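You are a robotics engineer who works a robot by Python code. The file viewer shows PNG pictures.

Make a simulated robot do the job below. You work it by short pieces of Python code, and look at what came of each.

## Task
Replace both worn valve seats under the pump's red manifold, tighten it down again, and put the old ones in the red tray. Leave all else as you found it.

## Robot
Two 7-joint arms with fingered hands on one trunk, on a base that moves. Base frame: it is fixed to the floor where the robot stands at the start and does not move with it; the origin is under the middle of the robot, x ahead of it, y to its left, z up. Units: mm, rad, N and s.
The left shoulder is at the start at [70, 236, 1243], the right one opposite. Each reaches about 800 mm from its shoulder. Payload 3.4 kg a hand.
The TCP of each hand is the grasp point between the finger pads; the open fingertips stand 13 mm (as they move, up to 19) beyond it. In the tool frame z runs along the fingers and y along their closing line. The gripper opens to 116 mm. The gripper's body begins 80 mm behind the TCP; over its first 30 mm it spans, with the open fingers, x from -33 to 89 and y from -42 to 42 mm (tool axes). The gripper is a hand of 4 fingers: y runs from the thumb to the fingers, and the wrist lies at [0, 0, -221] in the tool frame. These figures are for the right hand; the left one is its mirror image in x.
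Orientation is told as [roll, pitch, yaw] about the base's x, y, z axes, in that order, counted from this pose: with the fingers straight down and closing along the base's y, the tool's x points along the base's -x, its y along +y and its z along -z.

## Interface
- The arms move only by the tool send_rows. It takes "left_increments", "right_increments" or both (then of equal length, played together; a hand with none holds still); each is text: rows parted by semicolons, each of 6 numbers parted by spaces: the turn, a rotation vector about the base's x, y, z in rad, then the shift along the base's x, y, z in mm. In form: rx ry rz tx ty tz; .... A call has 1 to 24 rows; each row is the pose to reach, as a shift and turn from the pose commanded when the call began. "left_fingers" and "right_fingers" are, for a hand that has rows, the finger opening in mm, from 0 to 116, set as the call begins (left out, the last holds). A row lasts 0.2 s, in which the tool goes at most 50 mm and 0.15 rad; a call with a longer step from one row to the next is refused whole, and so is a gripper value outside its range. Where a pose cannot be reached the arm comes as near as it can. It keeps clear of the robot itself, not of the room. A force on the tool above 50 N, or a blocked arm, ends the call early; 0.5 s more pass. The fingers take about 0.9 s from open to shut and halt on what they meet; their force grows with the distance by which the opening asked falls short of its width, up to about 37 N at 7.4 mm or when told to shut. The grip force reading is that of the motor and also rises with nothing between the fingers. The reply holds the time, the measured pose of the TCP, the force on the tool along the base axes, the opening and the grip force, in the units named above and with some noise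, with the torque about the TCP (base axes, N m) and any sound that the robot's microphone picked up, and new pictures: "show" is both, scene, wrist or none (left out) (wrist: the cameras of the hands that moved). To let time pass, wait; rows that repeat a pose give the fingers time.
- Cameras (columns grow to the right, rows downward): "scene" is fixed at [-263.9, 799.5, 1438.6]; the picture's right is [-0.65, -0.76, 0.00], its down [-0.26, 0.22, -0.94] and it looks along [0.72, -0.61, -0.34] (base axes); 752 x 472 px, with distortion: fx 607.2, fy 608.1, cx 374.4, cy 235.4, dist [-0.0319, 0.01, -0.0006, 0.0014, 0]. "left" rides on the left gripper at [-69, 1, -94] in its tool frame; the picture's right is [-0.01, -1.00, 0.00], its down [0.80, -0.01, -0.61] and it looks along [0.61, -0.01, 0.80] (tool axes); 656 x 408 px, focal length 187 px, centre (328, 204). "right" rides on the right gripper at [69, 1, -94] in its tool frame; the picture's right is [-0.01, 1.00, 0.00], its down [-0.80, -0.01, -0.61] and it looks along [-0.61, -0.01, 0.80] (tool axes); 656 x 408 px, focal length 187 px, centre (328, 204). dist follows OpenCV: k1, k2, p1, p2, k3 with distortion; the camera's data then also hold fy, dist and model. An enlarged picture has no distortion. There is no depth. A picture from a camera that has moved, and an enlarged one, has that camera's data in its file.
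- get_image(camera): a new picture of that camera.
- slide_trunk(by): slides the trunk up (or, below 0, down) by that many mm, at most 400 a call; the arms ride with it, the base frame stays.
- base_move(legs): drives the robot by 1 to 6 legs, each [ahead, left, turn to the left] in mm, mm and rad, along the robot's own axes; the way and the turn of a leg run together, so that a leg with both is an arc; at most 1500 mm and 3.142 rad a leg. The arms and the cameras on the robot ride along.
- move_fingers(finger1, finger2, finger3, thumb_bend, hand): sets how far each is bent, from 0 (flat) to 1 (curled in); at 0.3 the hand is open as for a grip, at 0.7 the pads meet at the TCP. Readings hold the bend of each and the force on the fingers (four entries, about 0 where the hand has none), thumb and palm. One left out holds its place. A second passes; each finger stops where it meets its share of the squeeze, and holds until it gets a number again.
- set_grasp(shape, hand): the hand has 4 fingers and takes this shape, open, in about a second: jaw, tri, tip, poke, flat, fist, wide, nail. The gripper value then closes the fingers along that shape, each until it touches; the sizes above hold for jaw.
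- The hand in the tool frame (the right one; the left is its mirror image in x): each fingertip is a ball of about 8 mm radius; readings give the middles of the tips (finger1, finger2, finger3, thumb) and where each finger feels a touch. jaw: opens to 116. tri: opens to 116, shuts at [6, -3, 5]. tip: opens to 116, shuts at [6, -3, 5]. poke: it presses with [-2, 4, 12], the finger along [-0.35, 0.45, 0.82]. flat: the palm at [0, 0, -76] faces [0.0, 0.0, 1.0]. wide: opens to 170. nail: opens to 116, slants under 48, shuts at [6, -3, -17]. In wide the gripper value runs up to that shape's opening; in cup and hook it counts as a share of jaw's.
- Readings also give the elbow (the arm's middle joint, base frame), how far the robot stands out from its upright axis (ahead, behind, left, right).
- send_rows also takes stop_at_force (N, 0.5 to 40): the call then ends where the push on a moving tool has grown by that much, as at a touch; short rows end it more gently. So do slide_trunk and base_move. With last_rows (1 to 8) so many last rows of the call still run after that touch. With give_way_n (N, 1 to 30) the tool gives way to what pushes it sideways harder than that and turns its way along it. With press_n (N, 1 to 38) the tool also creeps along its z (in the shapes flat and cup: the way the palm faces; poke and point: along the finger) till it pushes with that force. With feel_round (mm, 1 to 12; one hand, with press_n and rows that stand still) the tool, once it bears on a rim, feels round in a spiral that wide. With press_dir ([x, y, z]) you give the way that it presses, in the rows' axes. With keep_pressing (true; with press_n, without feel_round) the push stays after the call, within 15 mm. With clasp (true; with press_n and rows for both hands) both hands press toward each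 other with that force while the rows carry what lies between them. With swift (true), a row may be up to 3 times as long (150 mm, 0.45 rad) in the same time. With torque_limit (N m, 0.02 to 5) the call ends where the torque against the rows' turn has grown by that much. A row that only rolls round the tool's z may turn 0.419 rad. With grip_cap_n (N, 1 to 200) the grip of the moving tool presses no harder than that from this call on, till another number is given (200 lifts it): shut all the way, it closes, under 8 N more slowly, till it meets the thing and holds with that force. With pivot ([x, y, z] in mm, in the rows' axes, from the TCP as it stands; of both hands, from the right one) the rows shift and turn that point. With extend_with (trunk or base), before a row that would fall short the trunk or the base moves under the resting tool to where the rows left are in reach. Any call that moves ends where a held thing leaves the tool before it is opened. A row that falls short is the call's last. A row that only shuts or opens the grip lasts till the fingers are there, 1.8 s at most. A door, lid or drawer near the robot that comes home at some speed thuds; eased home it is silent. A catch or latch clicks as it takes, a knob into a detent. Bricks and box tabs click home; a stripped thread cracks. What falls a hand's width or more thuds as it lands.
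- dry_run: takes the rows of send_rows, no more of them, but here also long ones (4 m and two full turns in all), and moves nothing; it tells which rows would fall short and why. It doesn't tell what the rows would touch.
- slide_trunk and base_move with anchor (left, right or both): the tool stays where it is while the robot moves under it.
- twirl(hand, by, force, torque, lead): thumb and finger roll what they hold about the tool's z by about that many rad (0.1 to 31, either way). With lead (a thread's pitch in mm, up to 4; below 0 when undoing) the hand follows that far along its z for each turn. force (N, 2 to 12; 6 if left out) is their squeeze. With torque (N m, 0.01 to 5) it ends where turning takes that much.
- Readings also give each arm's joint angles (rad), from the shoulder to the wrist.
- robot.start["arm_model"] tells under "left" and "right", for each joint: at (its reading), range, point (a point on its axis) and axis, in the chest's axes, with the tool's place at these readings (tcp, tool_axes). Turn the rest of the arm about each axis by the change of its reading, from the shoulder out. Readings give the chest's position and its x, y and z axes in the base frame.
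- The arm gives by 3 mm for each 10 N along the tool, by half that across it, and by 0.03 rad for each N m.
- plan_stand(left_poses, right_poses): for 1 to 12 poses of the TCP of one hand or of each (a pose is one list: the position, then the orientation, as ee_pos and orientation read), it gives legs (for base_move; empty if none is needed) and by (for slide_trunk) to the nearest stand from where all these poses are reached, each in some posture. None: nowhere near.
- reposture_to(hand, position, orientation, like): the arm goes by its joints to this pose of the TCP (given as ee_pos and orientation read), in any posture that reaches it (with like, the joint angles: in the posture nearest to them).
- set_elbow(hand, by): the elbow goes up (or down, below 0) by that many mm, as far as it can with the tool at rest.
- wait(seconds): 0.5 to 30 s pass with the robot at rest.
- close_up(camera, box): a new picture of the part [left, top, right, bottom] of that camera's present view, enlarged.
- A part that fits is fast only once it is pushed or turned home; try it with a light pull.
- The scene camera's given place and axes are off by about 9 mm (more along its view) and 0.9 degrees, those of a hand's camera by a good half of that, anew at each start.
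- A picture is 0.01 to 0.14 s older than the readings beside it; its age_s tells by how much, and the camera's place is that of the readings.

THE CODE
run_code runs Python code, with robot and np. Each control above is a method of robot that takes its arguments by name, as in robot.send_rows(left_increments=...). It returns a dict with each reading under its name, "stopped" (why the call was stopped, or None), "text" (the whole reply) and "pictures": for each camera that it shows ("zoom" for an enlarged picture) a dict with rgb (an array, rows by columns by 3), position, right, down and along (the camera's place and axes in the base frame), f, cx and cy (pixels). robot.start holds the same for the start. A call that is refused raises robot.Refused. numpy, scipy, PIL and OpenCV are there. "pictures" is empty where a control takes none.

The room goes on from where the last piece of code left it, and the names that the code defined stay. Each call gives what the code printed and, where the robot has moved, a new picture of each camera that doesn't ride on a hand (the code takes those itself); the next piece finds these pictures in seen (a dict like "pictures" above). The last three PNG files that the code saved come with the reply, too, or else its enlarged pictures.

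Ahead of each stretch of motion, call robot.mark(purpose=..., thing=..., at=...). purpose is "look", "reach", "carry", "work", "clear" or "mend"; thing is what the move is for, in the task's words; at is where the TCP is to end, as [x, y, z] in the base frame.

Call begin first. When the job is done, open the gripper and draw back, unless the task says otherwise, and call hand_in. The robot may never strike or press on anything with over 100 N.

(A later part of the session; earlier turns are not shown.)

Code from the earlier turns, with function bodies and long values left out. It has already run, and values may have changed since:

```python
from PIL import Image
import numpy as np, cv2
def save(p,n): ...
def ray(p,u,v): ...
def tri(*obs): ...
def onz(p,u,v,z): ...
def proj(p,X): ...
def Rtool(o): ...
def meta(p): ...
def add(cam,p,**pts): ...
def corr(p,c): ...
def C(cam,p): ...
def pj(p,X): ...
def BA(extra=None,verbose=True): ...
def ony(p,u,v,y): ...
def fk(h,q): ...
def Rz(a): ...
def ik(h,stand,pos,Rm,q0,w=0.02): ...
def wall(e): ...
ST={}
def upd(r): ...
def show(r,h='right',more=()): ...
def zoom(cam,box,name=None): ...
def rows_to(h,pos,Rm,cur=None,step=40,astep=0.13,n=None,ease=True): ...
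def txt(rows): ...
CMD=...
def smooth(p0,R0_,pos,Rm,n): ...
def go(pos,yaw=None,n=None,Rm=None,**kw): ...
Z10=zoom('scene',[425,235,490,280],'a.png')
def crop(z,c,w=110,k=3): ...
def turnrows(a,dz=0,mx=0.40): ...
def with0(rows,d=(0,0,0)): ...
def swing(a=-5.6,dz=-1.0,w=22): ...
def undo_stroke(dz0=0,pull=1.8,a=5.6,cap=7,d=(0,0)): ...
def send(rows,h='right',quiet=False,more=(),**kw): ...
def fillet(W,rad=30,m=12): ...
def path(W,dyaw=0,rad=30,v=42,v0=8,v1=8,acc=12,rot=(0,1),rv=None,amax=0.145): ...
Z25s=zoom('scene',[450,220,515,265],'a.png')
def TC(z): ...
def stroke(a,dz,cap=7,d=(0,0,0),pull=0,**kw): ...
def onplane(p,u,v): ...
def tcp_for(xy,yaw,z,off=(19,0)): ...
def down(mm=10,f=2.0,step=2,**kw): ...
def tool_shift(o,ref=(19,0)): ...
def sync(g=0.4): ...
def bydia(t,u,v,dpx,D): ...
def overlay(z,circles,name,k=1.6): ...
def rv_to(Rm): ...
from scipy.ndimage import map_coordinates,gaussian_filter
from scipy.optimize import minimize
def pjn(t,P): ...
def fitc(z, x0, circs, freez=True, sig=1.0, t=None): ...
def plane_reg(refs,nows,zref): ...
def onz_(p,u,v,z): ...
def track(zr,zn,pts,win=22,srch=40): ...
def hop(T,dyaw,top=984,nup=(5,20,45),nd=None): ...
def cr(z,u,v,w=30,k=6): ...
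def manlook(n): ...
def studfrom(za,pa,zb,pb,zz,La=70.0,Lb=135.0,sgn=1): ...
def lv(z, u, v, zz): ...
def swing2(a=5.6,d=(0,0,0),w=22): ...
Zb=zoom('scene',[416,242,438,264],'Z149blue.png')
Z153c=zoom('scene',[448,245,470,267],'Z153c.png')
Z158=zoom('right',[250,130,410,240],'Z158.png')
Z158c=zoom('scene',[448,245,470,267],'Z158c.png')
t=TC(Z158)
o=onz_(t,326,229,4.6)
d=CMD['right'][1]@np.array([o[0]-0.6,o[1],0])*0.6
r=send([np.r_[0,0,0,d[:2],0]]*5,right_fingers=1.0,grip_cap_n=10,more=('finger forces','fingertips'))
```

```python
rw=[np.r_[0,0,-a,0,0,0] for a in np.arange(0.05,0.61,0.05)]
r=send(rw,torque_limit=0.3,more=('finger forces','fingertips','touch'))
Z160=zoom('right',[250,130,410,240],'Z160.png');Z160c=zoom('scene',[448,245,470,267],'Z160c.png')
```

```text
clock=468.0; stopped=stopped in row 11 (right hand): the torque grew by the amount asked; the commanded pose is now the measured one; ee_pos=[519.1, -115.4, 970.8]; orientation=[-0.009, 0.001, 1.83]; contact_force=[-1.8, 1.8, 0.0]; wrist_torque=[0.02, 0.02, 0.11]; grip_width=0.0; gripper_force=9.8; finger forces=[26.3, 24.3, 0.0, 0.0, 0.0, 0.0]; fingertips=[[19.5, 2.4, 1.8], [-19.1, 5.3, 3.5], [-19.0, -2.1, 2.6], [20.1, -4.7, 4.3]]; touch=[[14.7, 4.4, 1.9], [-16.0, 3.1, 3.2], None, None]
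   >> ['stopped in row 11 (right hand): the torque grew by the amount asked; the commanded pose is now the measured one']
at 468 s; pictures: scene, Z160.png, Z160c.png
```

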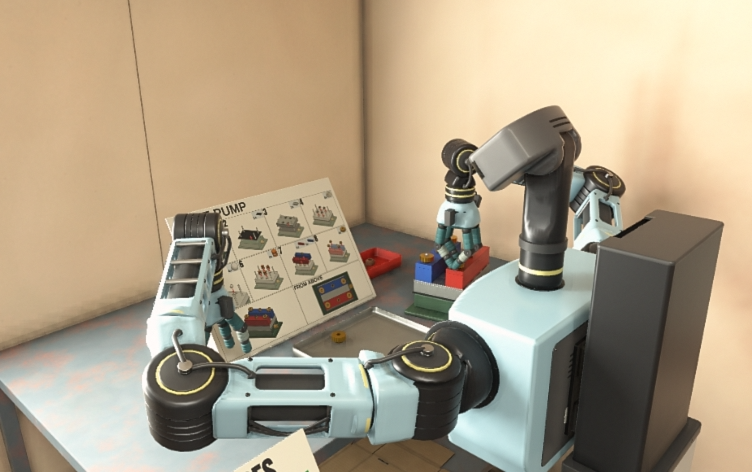

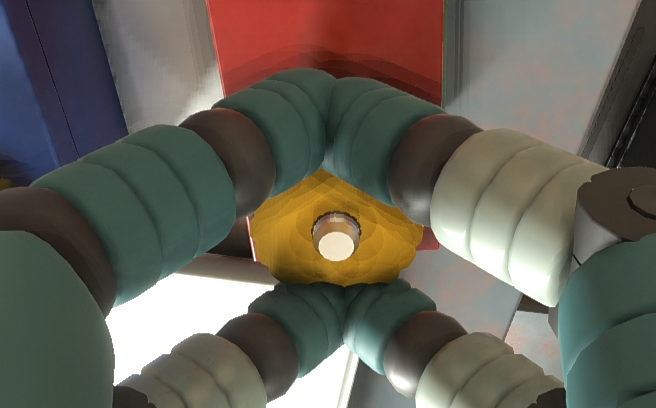

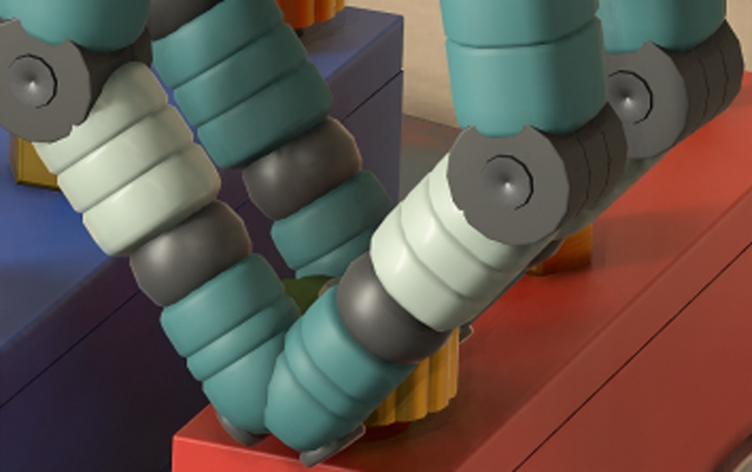

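```python
robot.mark(purpose='clear',thing='thumb nut',at=[519,-115.5,1010])
r=send([np.zeros(6)]*2+[np.r_[0,0,0,0,0,z] for z in (3,12,26,38)],right_fingers=24,more=('finger forces','fingertips'))
Z161c=zoom('scene',[448,245,470,267],'Z161c.png')
Image.fromarray(np.vstack([Z158c['rgb'][250:460,200:500],Z161c['rgb'][250:460,200:500],Z153c['rgb'][250:460,200:500]])).resize((600,1260),Image.LANCZOS).save('cmp.png')
Z161=zoom('right',[250,100,410,240],'Z161.png')
```

```text
clock=470.3; stopped=None; ee_pos=[519.4, -115.6, 1008.9]; orientation=[-0.008, 0.0, 1.825]; contact_force=[-0.9, 0.1, 0.2]; wrist_torque=[-0.02, 0.02, 0.0]; grip_width=24.6; gripper_force=0.0; finger forces=[0.0, 0.0, 0.0, 0.0, 0.0, 0.0]; fingertips=[[19.4, 20.2, 4.8], [-18.7, 20.2, 3.7], [-18.3, -19.7, 4.1], [18.2, -20.1, 3.9]]
at 470 s; pictures: scene, Z161c.png, cmp.png, Z161.png
```

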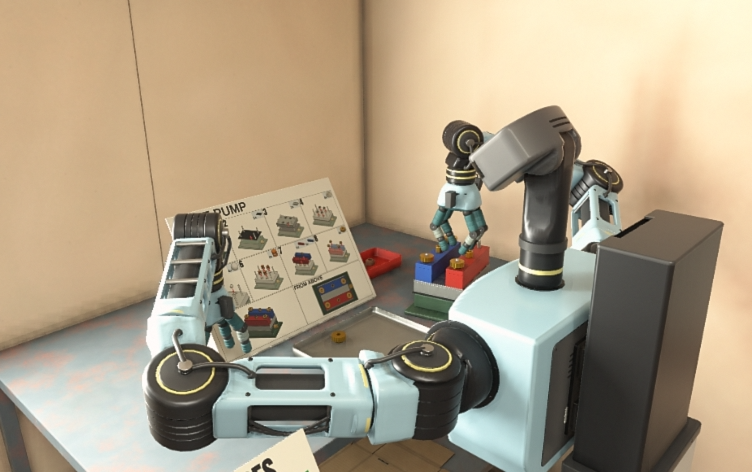

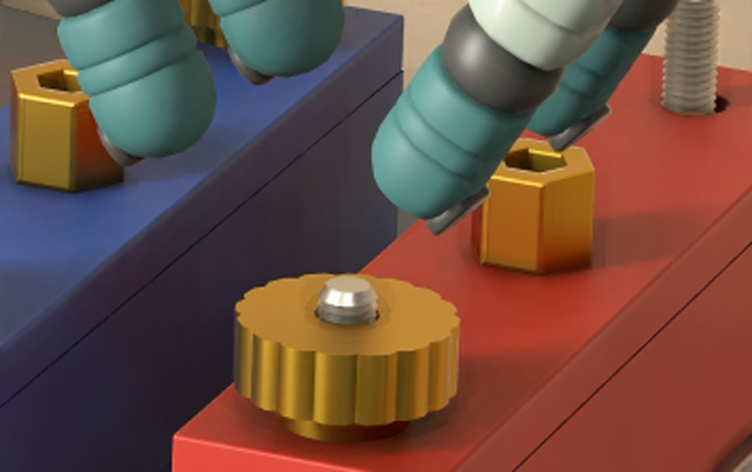

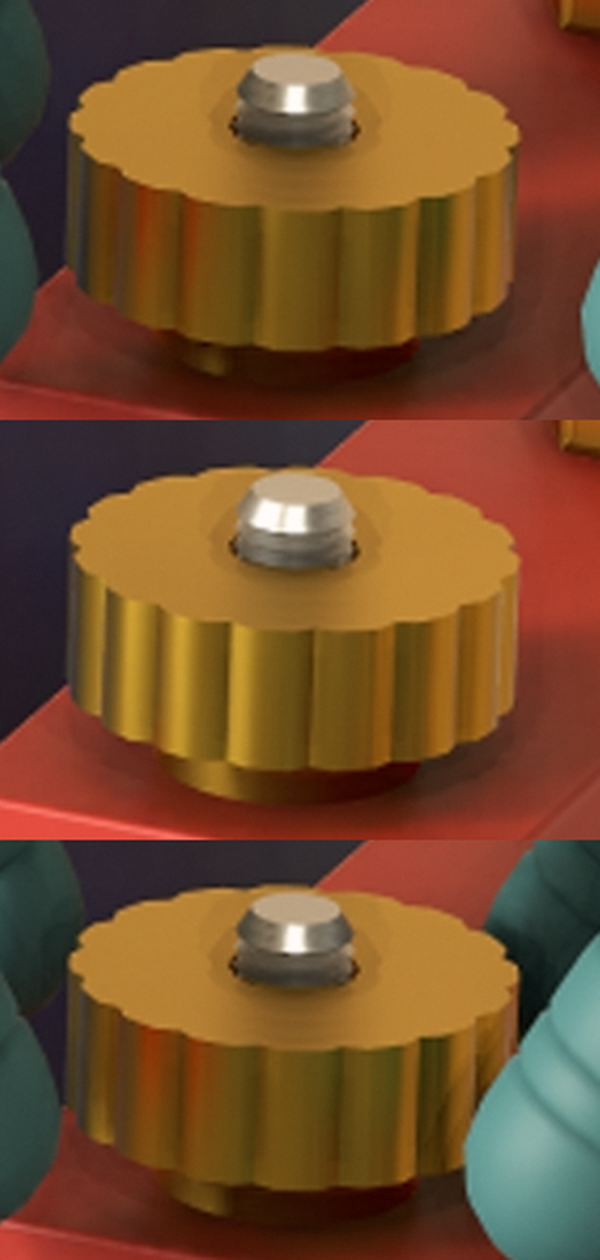

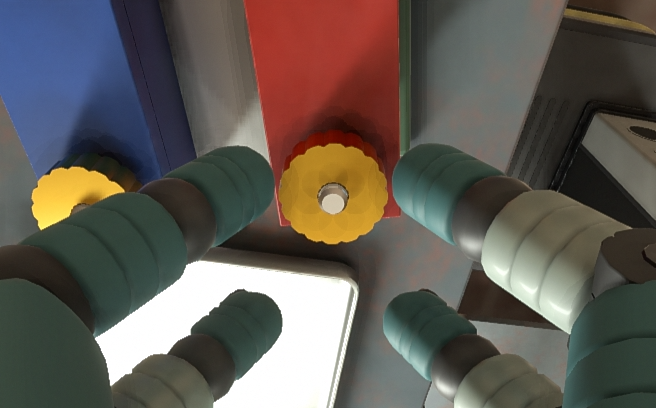

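```python
Z161b=zoom('scene',[416,242,438,264],'Z161b.png')
for n in ('Z10','Z11','Z12','Z13','Z14','Z15s','Z16s','Z24','Z25s','Z26s'):
    z=globals()[n];print(n,z['rgb'].shape,z['f'],z['cx'],z['cy'])
def prot(z,c0,s0,R=14.0):
    # fit the nut's top outline (lobed) and the stud's top disc by edge strength
    c=C('scene',z);im=z['rgb'].astype(float)
    gx=np.stack([gaussian_filter(im[...,k],1.0,order=(0,1)) for k in range(3)]);gy=np.stack([gaussian_filter(im[...,k],1.0,order=(1,0)) for k in range(3)])
    def sc(q):
        tg=np.gradient(q,axis=0);nr=np.c_[tg[:,1],-tg[:,0]];nr/=np.linalg.norm(nr,axis=1)[:,None]
        g=np.array([map_coordinates(gx[k],q[:,::-1].T,order=1)*nr[:,0]+map_coordinates(gy[k],q[:,::-1].T,order=1)*nr[:,1] for k in range(3)])
        return np.sqrt(np.linalg.norm(g,axis=0)).mean()
    P=onz_(c,*s0,969.6);a=np.linspace(0,2*np.pi,360)
    def circ(x,r): return pjn(c,np.c_[P[0]+x[0]*-0.76+r*np.cos(a),P[1]+x[0]*-0.65+r*np.sin(a),np.full_like(a,P[2]+x[1])])
    best=None
    for i in range(10):
        s=minimize(lambda x:-sc(circ(x,x[2])),np.r_[np.random.normal(0,.1,2),2.8],method='Nelder-Mead',options=dict(initial_simplex=np.r_[np.random.normal(0,.1,2),2.8]+np.r_[np.zeros((1,3)),np.eye(3)*.15]))
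        if best is None or s.fun<best.fun: best=s
    st=best.x;best=None
    def lob(x): return x[2]-x[4]*(1-np.abs(np.cos(9*(a-x[3]))))
    for ph in np.linspace(0,0.349,8,endpoint=False):
        x0=np.r_[st[0],st[1]+c0,14.9,ph,0.8]
        s=minimize(lambda x:-sc(circ(x,lob(x))),x0,method='Nelder-Mead',options=dict(initial_simplex=x0+np.r_[np.zeros((1,5)),np.diag([.15,.15,.15,.03,.15])],xatol=.003,fatol=1e-4,maxiter=2000))
        if best is None or s.fun<best.fun: best=s
    x=best.x;return dict(stud=st.round(3),nut=x.round(3),prot=round(st[1]-x[1],3),phase=round(x[3]%0.34907,3),sc=round(-best.fun,2))
for n,z,c0,s0 in (('147',zoom and Z149c if 'Z149c' in globals() else None,-3.8,(352,285)),('153',Z153c,-4,(348,286)),('158',Z158c,-4,(348,286)),('161',Z161c,-4,(348,286)),('blue',Z161b,-4,(376,245)),('blue0',Zb,-4,(377,245))):
    if z is not None: print(n,prot(z,c0,s0))
```

```text
Z10 (472, 752, 3) 6362.7 -495.2 4.2
Z11 (408, 656, 3) 695.1 320.6 274.5
Z12 (472, 752, 3) 6362.7 -495.2 4.2
Z13 (408, 656, 3) 695.1 320.6 274.5
Z14 (408, 656, 3) 695.1 320.6 274.5
Z15s (472, 752, 3) 6362.7 -495.2 4.2
Z16s (472, 752, 3) 6362.7 -495.2 4.2
Z24 (408, 656, 3) 546.2 730.2 317.7
Z25s (472, 752, 3) 6362.7 -757.4 161.1
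Z26s (472, 752, 3) 6362.7 -757.4 161.1
153 {'stud': array([-0.069,  0.295,  2.944]), 'nut': array([-0.032, -3.959, 14.935,  0.439,  0.133]), 'prot': np.float64(4.254), 'phase': np.float64(0.09), 'sc': np.float64(5.31)}
158 {'stud': array([-0.03 ,  0.266,  2.952]), 'nut': array([-0.06 , -3.988, 14.919,  0.048,  0.228]), 'prot': np.float64(4.254), 'phase': np.float64(0.048), 'sc': np.float64(5.16)}
161 {'stud': array([-0.034,  0.294,  2.956]), 'nut': array([-0.052, -4.009, 14.926,  0.262,  0.184]), 'prot': np.float64(4.304), 'phase': np.float64(0.262), 'sc': np.float64(4.67)}
blue {'stud': array([-0.418, -0.07 ,  2.933]), 'nut': array([-0.419, -4.205, 14.836,  0.391, -0.085]), 'prot': np.float64(4.135), 'phase': np.float64(0.042), 'sc': np.float64(4.47)}
blue0 {'stud': array([-0.069, -0.024,  2.953]), 'nut': array([-0.064, -4.148, 14.839,  0.038, -0.109]), 'prot': np.float64(4.124), 'phase': np.float64(0.038), 'sc': np.float64(4.5)}
at 470 s; pictures: Z161b.png
```

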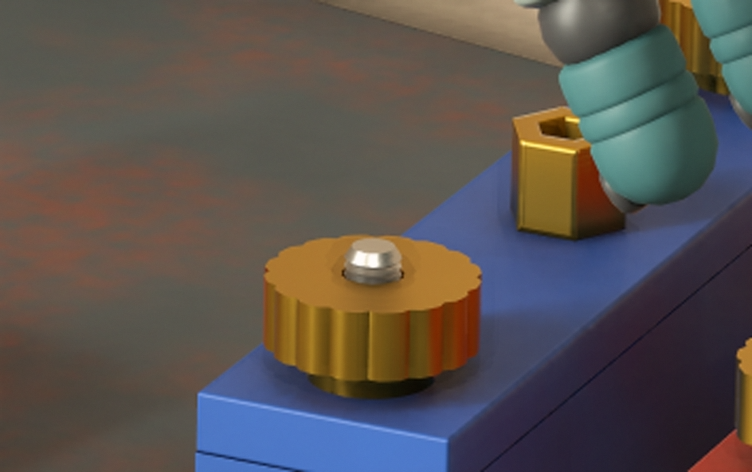

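```python
Z162=zoom('scene',[425,235,490,280],'Z162.png')
print(Z162['f'],Z162['cx'],Z162['cy'])
Image.fromarray(Z10['rgb']).save('a.png');Image.fromarray(Z25s['rgb']).save('b.png')
```

```text
6362.7 -495.2 4.2
at 470 s; pictures: Z162.png, a.png, b.png
```

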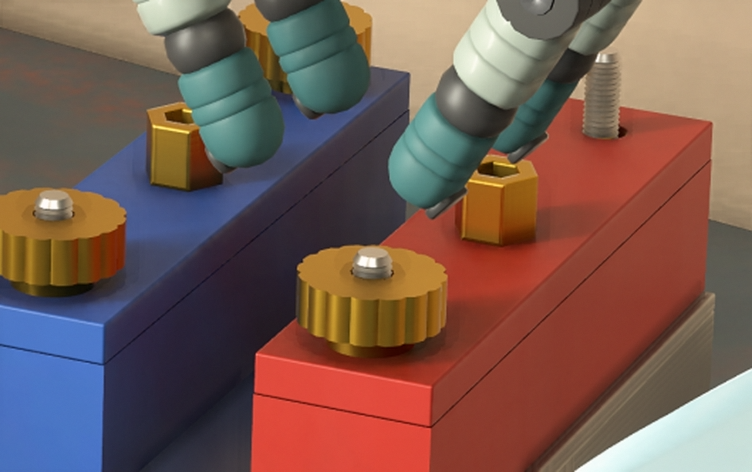

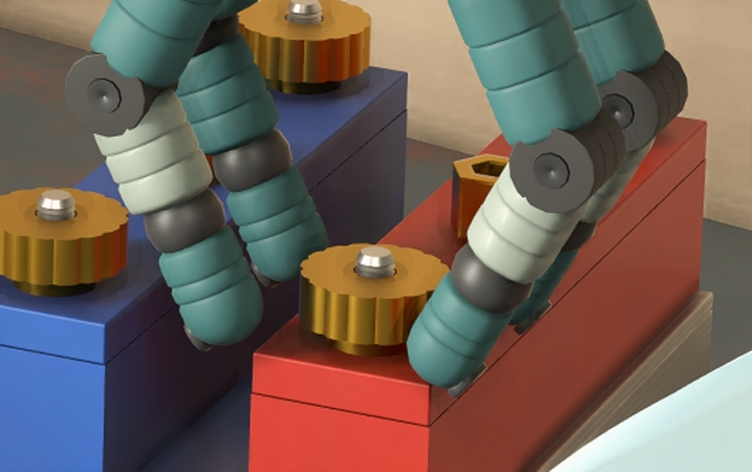

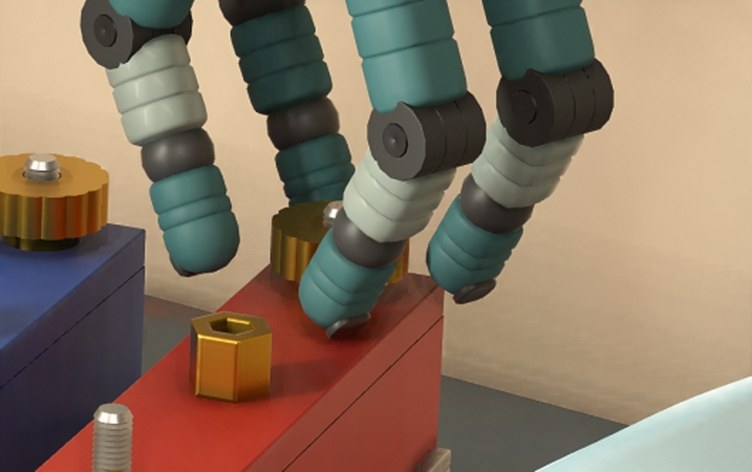

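```python
p=CMD['right'][0]
robot.mark(purpose='reach',thing='second thumb nut',at=[600.5,141.5,859])
W=[np.r_[p[:2]+[10,32],1018],np.r_[600.5,141.5,985],np.r_[600.5,141.5,884]]
rw=path(W,rv=rv_to(Rtool([0,0,3.26])),rad=55,v0=16,v1=9,rot=(0.0,0.92))
print(np.round([np.r_[a[2],a[3:]+p] for a in rw],2))
dr=robot.dry_run(right_increments=txt(rw))['text'];print(dr[:300])
if dr.startswith('every row'):
    r=send(rw,right_fingers=24,more=('joint angles','elbow'))
    Z163=zoom('right',[250,130,410,240],'Z163.png');Z163w=zoom('right',[100,0,560,280],'Z163w.png')
```

```text
[[   0.14  523.74 -100.58 1012.26]
 [   0.28  532.09  -74.07 1014.02]
 [   0.42  544.07  -36.25 1011.03]
 [   0.57  556.6     3.22 1005.29]
 [   0.71  569.13   42.69  999.5 ]
 [   0.85  581.66   82.15  993.71]
 [   0.99  593.6   119.76  981.27]
 [   1.13  600.04  140.05  946.62]
 [   1.27  600.5   141.5   913.86]
 [   1.41  600.5   141.5   892.96]
 [   1.43  600.5   141.5   884.  ]]
every row is in reach
right fingertips at the last pose, as now bent (base frame): [[622.0, 123.0, 879.0], [584.0, 119.0, 880.0], [580.0, 159.0, 880.0], [617.0, 163.0, 880.0]]
clock=473.0; stopped=None; ee_pos=[602.9, 142.1, 884.2]; orientation=[0.0, -0.005, -3.028]; contact_force=[0.1, -0.3, -0.2]; wrist_torque=[-0.01, 0.02, 0.03]; grip_width=24.6; gripper_force=0.1; joint angles=[1.843, 0.216, -1.66, 1.401, -1.302, 1.588, -0.421]; elbow=[481.8, -140.7, 1096.4]
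at 473 s; pictures: scene, Z163.png, Z163w.png
```

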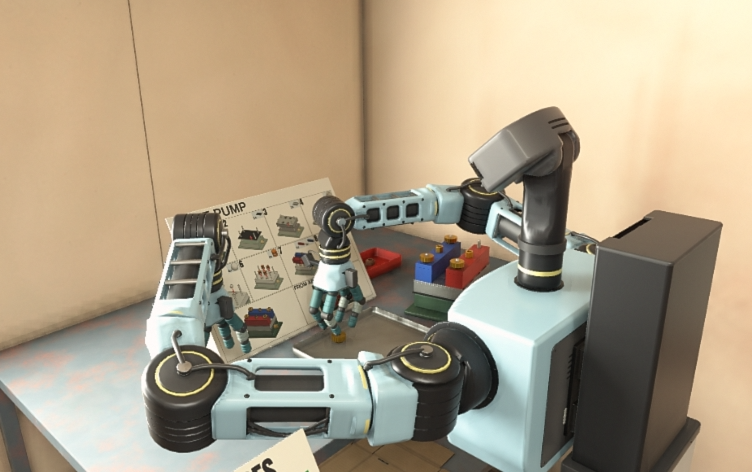

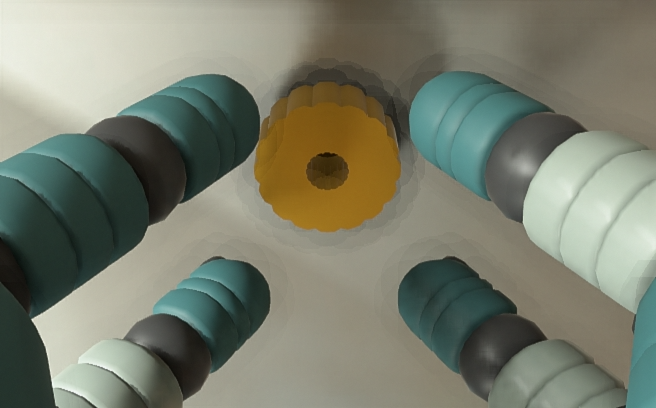

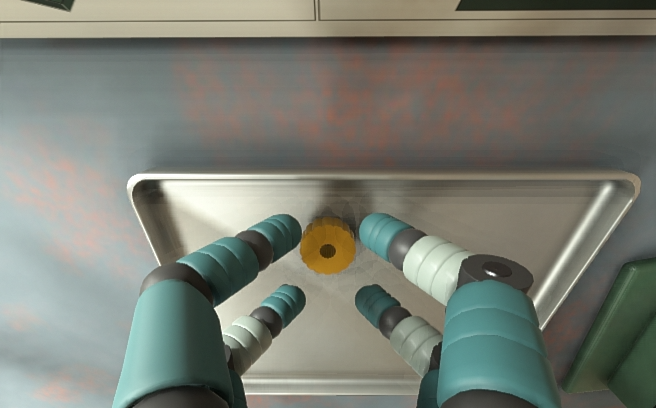

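```python
t=TC(Z163);o=onz_(t,327,171,29.3);print(o,(onz_(t,401,166,29.3)-onz_(t,254,166,29.3)))
d=CMD['right'][1]@np.array([o[0]-0.6,o[1]+0.2,0])*0.5;print(d)
r=send([np.r_[0,0,0,d[:2],-z] for z in (5,13,20,24.3,25.3)],more=('finger forces',))
Z164=zoom('right',[250,130,410,240],'Z164.png')
```

```text
[-0.40895994 -0.95949368 29.3       ] [-0.04833852 29.25270591 -0.        ]
[-0.54580744  0.31749322  0.        ]
clock=474.3; stopped=None; ee_pos=[601.4, 140.8, 860.1]; orientation=[0.0, -0.005, -3.029]; contact_force=[-0.5, -0.5, 0.4]; wrist_torque=[0.02, 0.02, 0.01]; grip_width=24.6; gripper_force=0.1; finger forces=[0.0, 0.0, 0.0, 0.0, 0.0, 0.1]
at 474 s; pictures: scene, Z164.png
```

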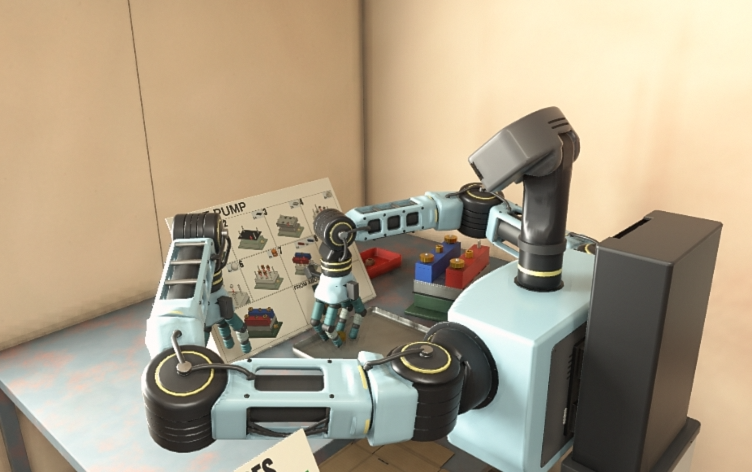

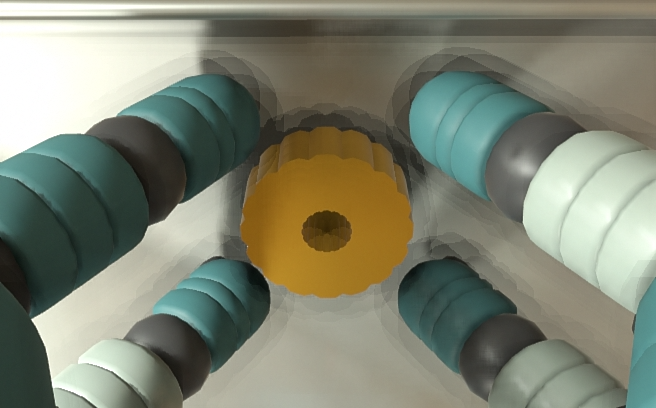

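```python
d=CMD['right'][1]@np.array([0.3,-0.6,0])
r=send([np.r_[0,0,0,d[:2],-0.8]]*8,right_fingers=0,grip_cap_n=4.5,more=('finger forces',))
Z165=zoom('right',[250,130,410,240],'Z165.png')
p=CMD['right'][0]
W=[np.r_[p[:2],1022],np.r_[565.0,-243.7,1022],np.r_[565.0,-243.7,997]]
rw=path(W,dyaw=1.65,rad=45,v0=6,v1=5,acc=11,v=42,rot=(0.15,0.95))
print(np.round([np.r_[a[2],a[3:]+p] for a in rw],2))
dr=robot.dry_run(right_increments=txt(rw))['text'];print(dr[:400])
```

```text
clock=475.9; stopped=None; ee_pos=[600.7, 141.5, 857.1]; orientation=[-0.002, -0.005, -3.029]; contact_force=[0.3, -0.3, 0.2]; wrist_torque=[0.04, 0.0, -0.05]; grip_width=4.0; gripper_force=4.8; finger forces=[3.7, 3.1, 3.7, 0.0, 3.2, 0.0]
[[   0.    600.18  142.45  863.84]
 [   0.    600.18  142.45  880.66]
 [   0.05  600.18  142.45  908.37]
 [   0.18  600.18  142.45  946.97]
 [   0.3   600.09  141.5   988.48]
 [   0.42  597.88  117.14 1019.13]
 [   0.54  594.13   76.04 1022.  ]
 [   0.66  590.36   34.64 1022.  ]
 [   0.78  586.59   -6.75 1022.  ]
 [   0.9   582.82  -48.15 1022.  ]
 [   1.03  579.05  -89.54 1022.  ]
 [   1.15  575.27 -130.94 1022.  ]
 [   1.27  571.5  -172.33 1022.  ]
 [   1.39  568.09 -209.77 1021.57]
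 [   1.51  565.77 -235.21 1014.75]
 [   1.63  565.02 -243.47 1001.94]
 [   1.65  565.   -243.7   997.  ]]
every row is in reach
right fingertips at the last pose, as now bent (base frame): [[571.0, -224.0, 993.0], [580.0, -261.0, 993.0], [560.0, -265.0, 993.0], [554.0, -227.0, 993.0]]
at 476 s; pictures: scene, Z165.png
```

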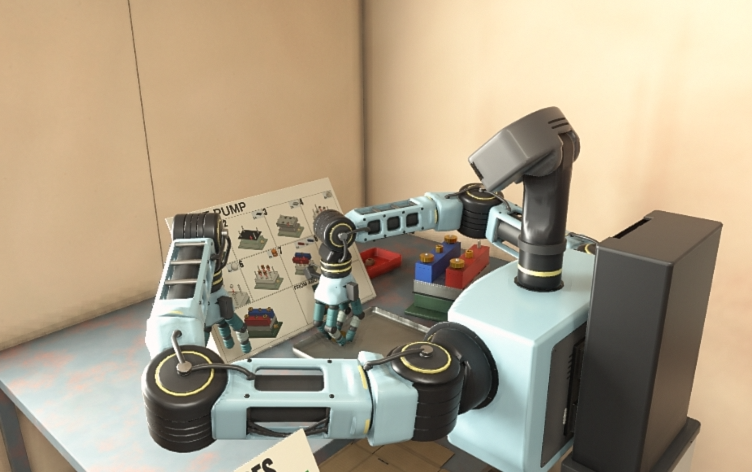

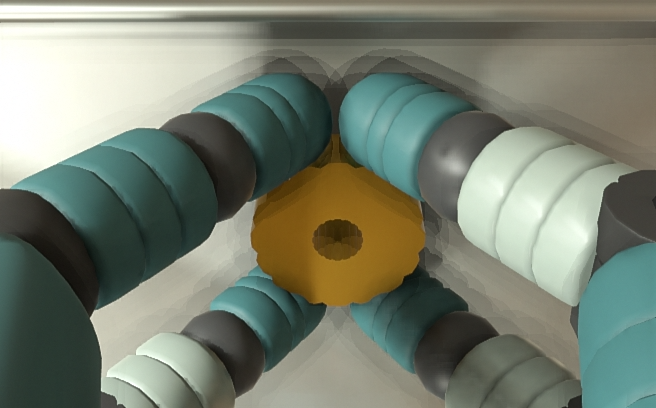

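```python
robot.mark(purpose='carry',thing='second thumb nut',at=[565,-243.7,975])
r=send(rw,more=('joint angles','elbow','finger forces'));print(r["right joints allow a turn about the tool's z of"])
Z166=zoom('right',[250,130,410,240],'Z166.png');Z166w=zoom('right',[100,0,560,280],'Z166w.png');Z166s=zoom('scene',[468,230,490,252],'Z166s.png')
```

```text
clock=480.7; stopped=None; ee_pos=[564.7, -244.7, 997.9]; orientation=[-0.002, 0.0, -1.379]; contact_force=[-0.4, -0.1, -1.1]; wrist_torque=[-0.03, -0.03, 0.02]; grip_width=4.9; gripper_force=4.6; joint angles=[2.267, 1.286, -1.77, 1.77, -1.276, 1.991, -2.717]; elbow=[323.9, -378.1, 1089.5]; finger forces=[3.7, 3.9, 4.8, 0.0, 3.9, 0.0]
[5.76, -0.175]
at 481 s; pictures: scene, Z166.png, Z166w.png, Z166s.png
```

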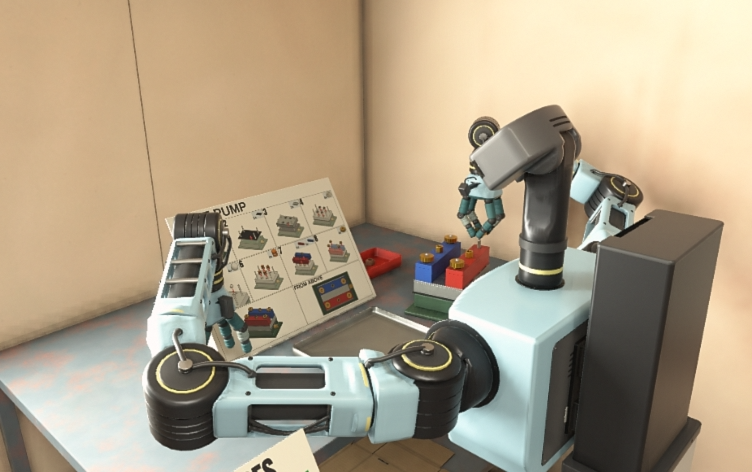

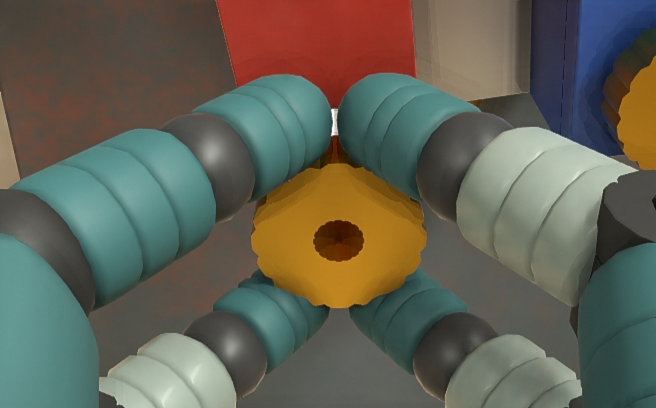

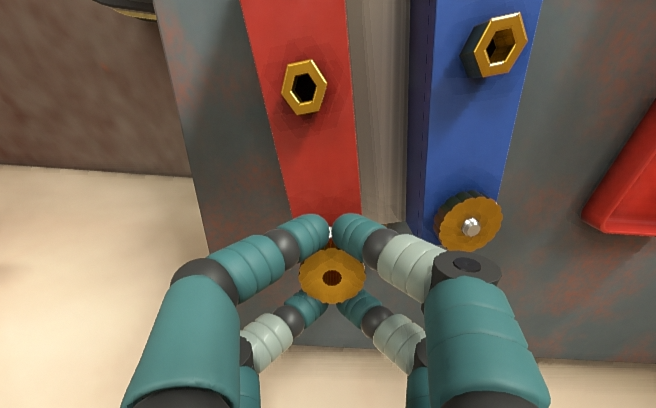

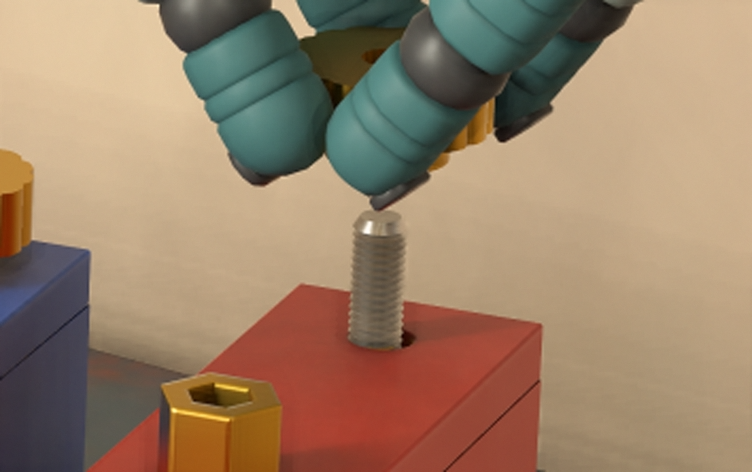

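```python
Re=Rtool(ST['right_orientation']);o=onz_(TC(Z166),338.5,240.5,4.0);print(o);nut=(Re@np.array([o[0],o[1],20]))[:2];print('nut bottom',nut.round(2))
for zz in (27,28,29):
    a=lv(Z166w,473.5,228,zz);h=lv(Z166w,304,87.5,zz+3.7);hb=lv(Z166w,500,45,zz+3.7)
    print(zz,'hex dist',np.linalg.norm(h-hb).round(1),np.linalg.norm(a-hb).round(1),np.linalg.norm(a-h).round(1),'ang',np.arctan2(*(a-hb)[::-1]).round(3),'stud',(a-[65.6,23.8]).round(2),(h+[23.0,-63.6]).round(2),(a+h-hb).round(2))
```

```text
[0.24986673 0.90452476 4.        ]
nut bottom [0.8  0.41]
27 hex dist 68.7 66.2 95.6 ang -1.21 stud [-0.41  2.5 ] [0.48 0.61] [0.86 2.25]
28 hex dist 69.2 66.8 96.3 ang -1.21 stud [0.25 2.16] [0.41 0.59] [1.   1.72]
29 hex dist 69.8 67.3 97.1 ang -1.21 stud [0.91 1.83] [0.34 0.57] [1.14 1.2 ]
at 481 s; pictures: none, as the robot has not moved
```

```python
r=send([np.r_[0,0,0,0.6*k,1.0*k,-z] for k,z in ((.7,1.7),(1,3.8),(1,4.6))],more=('finger forces',))
Z167w=zoom('right',[100,0,560,280],'Z167w.png');Z167s=zoom('scene',[468,230,490,252],'Z167s.png')
```

```text
clock=481.9; stopped=None; ee_pos=[565.4, -243.0, 993.2]; orientation=[-0.002, 0.0, -1.38]; contact_force=[0.3, -0.6, 0.2]; wrist_torque=[-0.02, -0.01, -0.01]; grip_width=5.0; gripper_force=4.2; finger forces=[3.4, 4.1, 4.5, 0.0, 4.0, 0.0]
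at 482 s; pictures: scene, Z167w.png, Z167s.png
```

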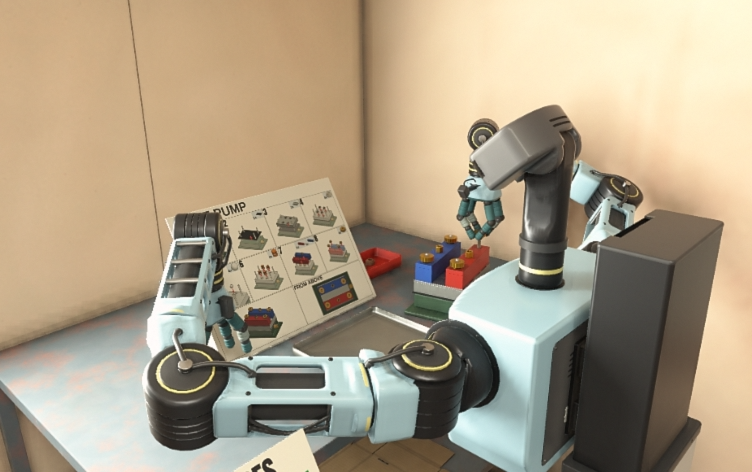

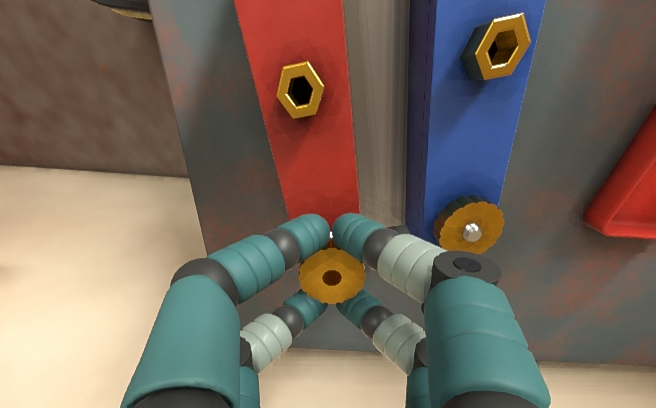

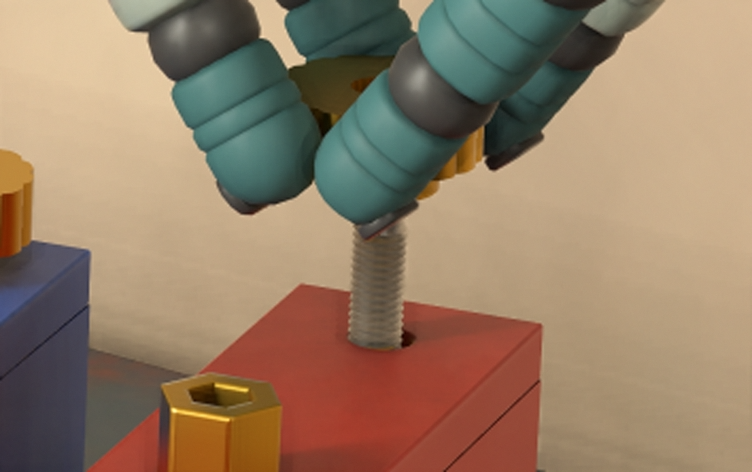

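```python
Re=Rtool(ST['right_orientation'])
for zz in (23.5,24.5):
    a=lv(Z167w,474.5,233,zz);h=lv(Z167w,300,90,zz+3.7);hb=lv(Z167w,502,46,zz+3.7)
    print(zz,'hex dist',np.linalg.norm(h-hb).round(1),'stud',(a-[65.6,23.8]).round(2),(h+[23.45,-63.45]).round(2),'nut',nut.round(2))
est=0.5*((a-[65.6,23.8])+(h+[23.45,-63.45]))-nut;print(est)
if np.linalg.norm(est)<1.3:
    r=send([np.r_[0,0,0,est*0.4,-z] for z in (1,2.5,4,6,9,12,14,15.5,17,18,19)],stop_at_force=2.5,more=('finger forces',))
Z168=zoom('right',[250,130,410,240],'Z168.png');Z168s=zoom('scene',[468,230,490,252],'Z168s.png')
```

```text
23.5 hex dist 69.0 stud [-0.92  1.37] [-0.1  -0.14] nut [0.8  0.41]
24.5 hex dist 69.6 stud [-0.25  1.02] [-0.17 -0.16] nut [0.8  0.41]
[-1.01281452  0.01778111]
clock=483.7; stopped=stopped in row 6 (right hand): the force on the tool changed by as much as was asked; the commanded pose now lies on the row's line, as far along as the tool got; ee_pos=[565.2, -243.1, 986.6]; orientation=[-0.002, 0.0, -1.38]; contact_force=[0.3, 1.4, -0.2]; wrist_torque=[0.02, 0.04, -0.01]; grip_width=4.3; gripper_force=4.1; finger forces=[3.5, 3.6, 4.0, 0.1, 4.5, 0.0]
   >> ["stopped in row 6 (right hand): the force on the tool changed by as much as was asked; the commanded pose now lies on the row's line, as far along as the tool got"]
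at 484 s; pictures: scene, Z168.png, Z168s.png
```

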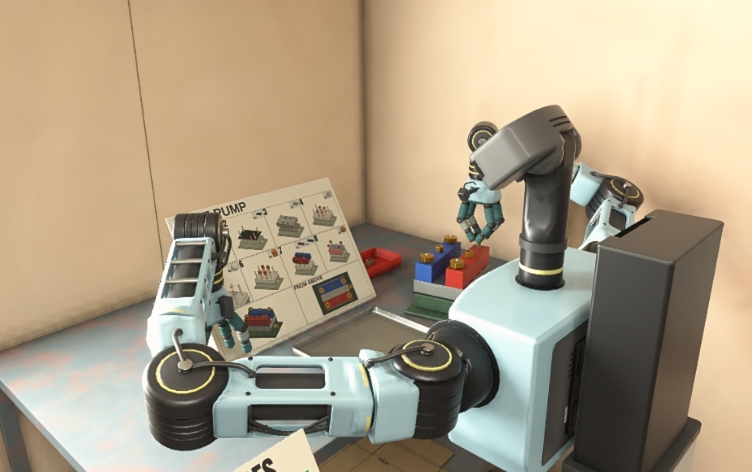

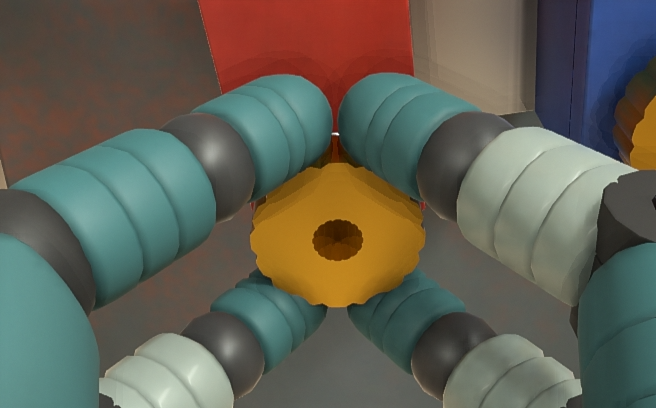

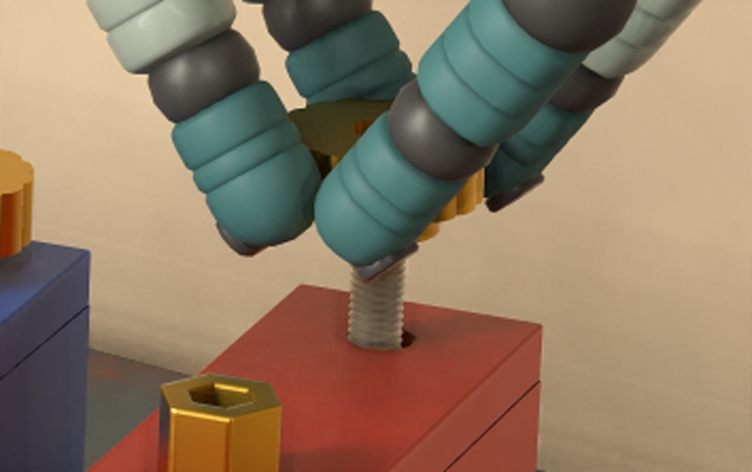

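```python
r=send([np.r_[0,0,0,0.1,0.4,-z] for z in (0.7,2.5,5,7.5,9.5,11,12,12.6)],stop_at_force=3.5,more=('finger forces',))
Z169=zoom('right',[250,130,410,240],'Z169.png');Z169s=zoom('scene',[468,230,490,252],'Z169s.png')
```

```text
clock=485.9; stopped=None; ee_pos=[564.7, -243.4, 974.4]; orientation=[-0.002, 0.0, -1.38]; contact_force=[-2.2, -1.3, 1.3]; wrist_torque=[-0.02, -0.01, 0.0]; grip_width=4.6; gripper_force=4.1; finger forces=[3.3, 4.5, 5.9, 0.0, 4.8, 0.1]
at 486 s; pictures: scene, Z169.png, Z169s.png
```

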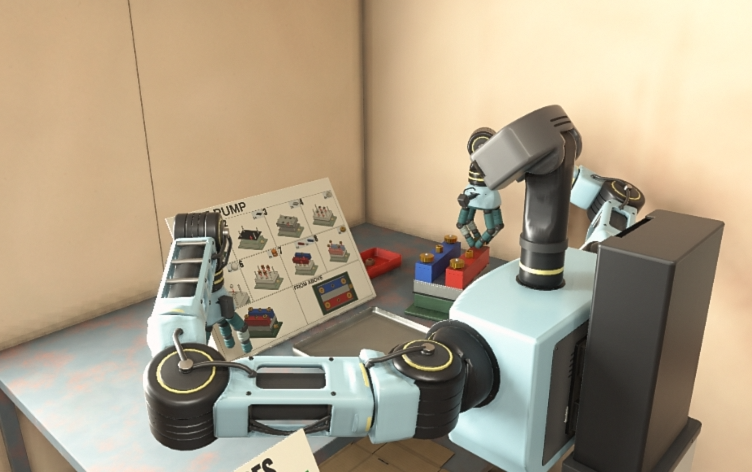

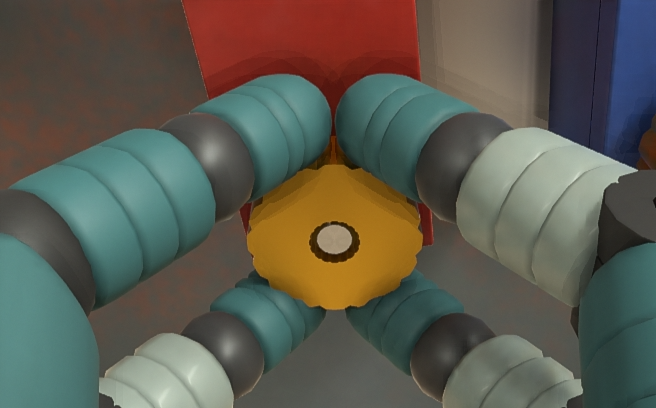

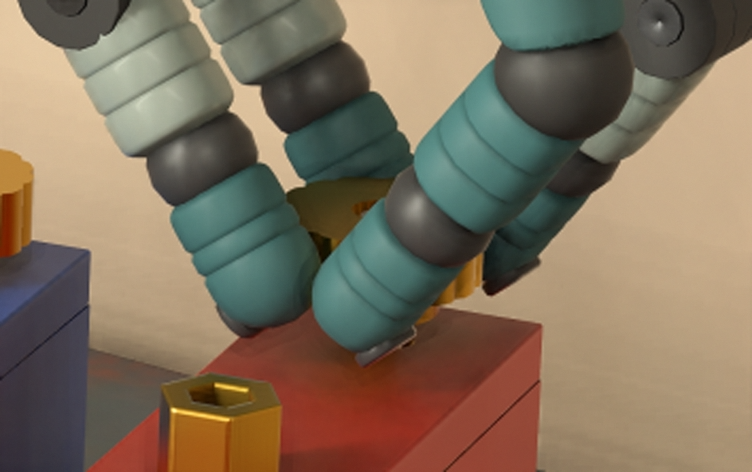

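```python
robot.mark(purpose='work',thing='second thumb nut',at=[564.8,-243.2,970.2])
r=stroke(-5.55,-0.6,cap=5.5,d=(-0.4,-0.25,0),torque_limit=0.22)
print(r['right_joint angles'],r["right joints allow a turn about the tool's z of"])
Z170=zoom('right',[250,130,410,240],'Z170.png')
if not r['stopped']:
    r=swing2(5.58,(0,0,0))
    Z171=zoom('right',[250,130,410,240],'Z171.png');Z171s=zoom('scene',[468,230,490,252],'Z171s.png')
```

```text
490 None z 973.4 [566.6, -243.6, 971.1] -0.646 F [-1.1, -2.4, 1.1] T 0.03 [8.0, 4.2, 8.8, 0.0, 4.8, 0.0] [316.5, -382.4, 1085.6]
[2.353, 1.309, -1.929, 1.822, -1.283, 1.909, 2.831] [0.175, -5.76]
swing None [567.0, -242.5, 972.3] [0.1, 0.0, 0.1, 0.1, 0.0, 0.1] -2.742
at 494 s; pictures: scene, Z170.png, Z171.png, Z171s.png
```

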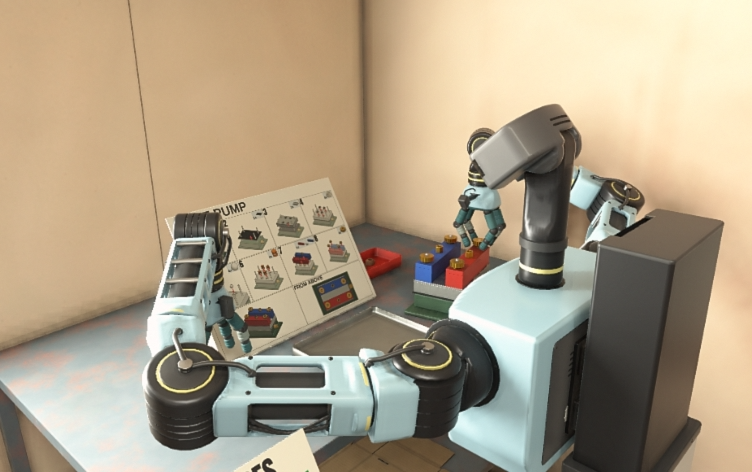

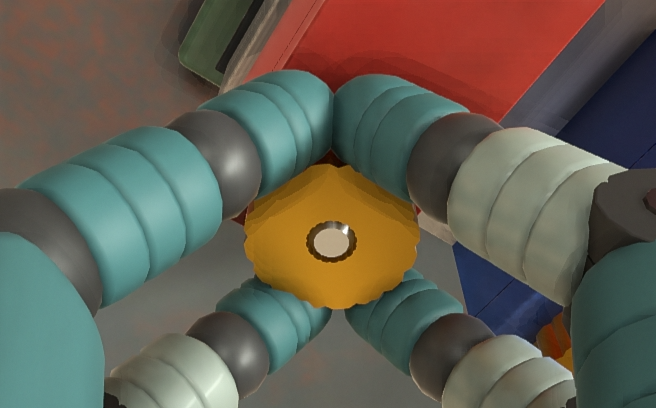

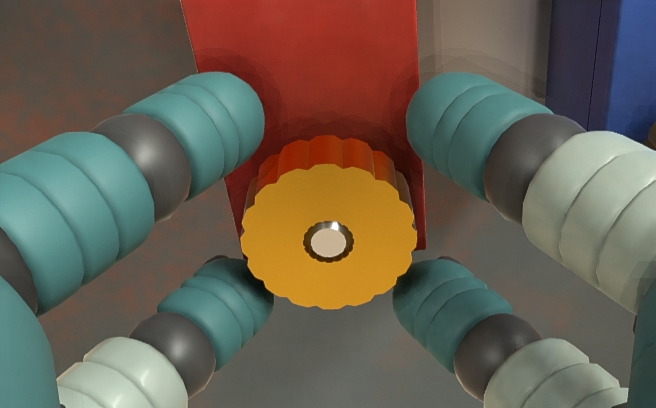

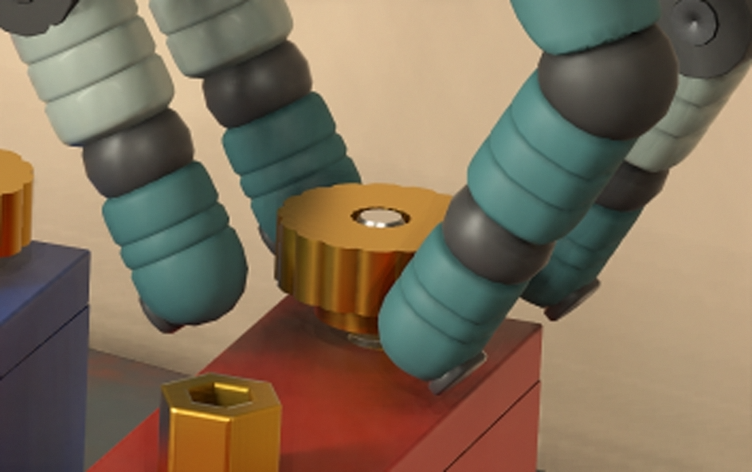

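```python
for i in range(3):
    r=stroke(-5.58,-1.1,cap=5.5,d=((-0.3,-0.2,0.6) if i==0 else (0,0,0)),torque_limit=0.22)
    if r['stopped']: break
    r=swing2(5.58)
    if r['stopped'] or max(r['right_finger forces'])>1: break
Z172=zoom('right',[250,130,410,240],'Z172.png');Z172s=zoom('scene',[468,230,490,252],'Z172s.png')
```

```text
498 None z 972.9 [564.6, -243.1, 971.7] -0.651 F [3.1, -0.9, -1.7] T 0.04 [10.0, 4.7, 12.1, 0.1, 2.0, 0.0] [311.5, -385.3, 1085.0]
swing None [564.7, -243.0, 971.3] [0.0, 0.0, 0.0, 0.1, 0.1, 0.1] -2.738
507 None z 971.8 [564.0, -241.9, 971.1] -0.647 F [-0.6, -0.1, -0.3] T 0.03 [0.0, 2.7, 3.8, 0.1, 0.0, 0.0] [312.4, -384.1, 1085.1]
swing None [565.0, -243.7, 972.1] [0.0, 0.1, 0.0, 0.0, 0.0, 0.0] -2.742
516 None z 970.7 [564.6, -243.5, 969.1] -0.646 F [-1.8, 1.7, 1.1] T 0.01 [7.4, 3.9, 3.9, 0.0, 3.3, 0.0] [311.6, -383.6, 1088.5]
swing None [565.7, -242.0, 970.1] [0.1, 0.0, 0.0, 0.0, 0.0, 0.1] -2.737
at 520 s; pictures: scene, Z172.png, Z172s.png
```

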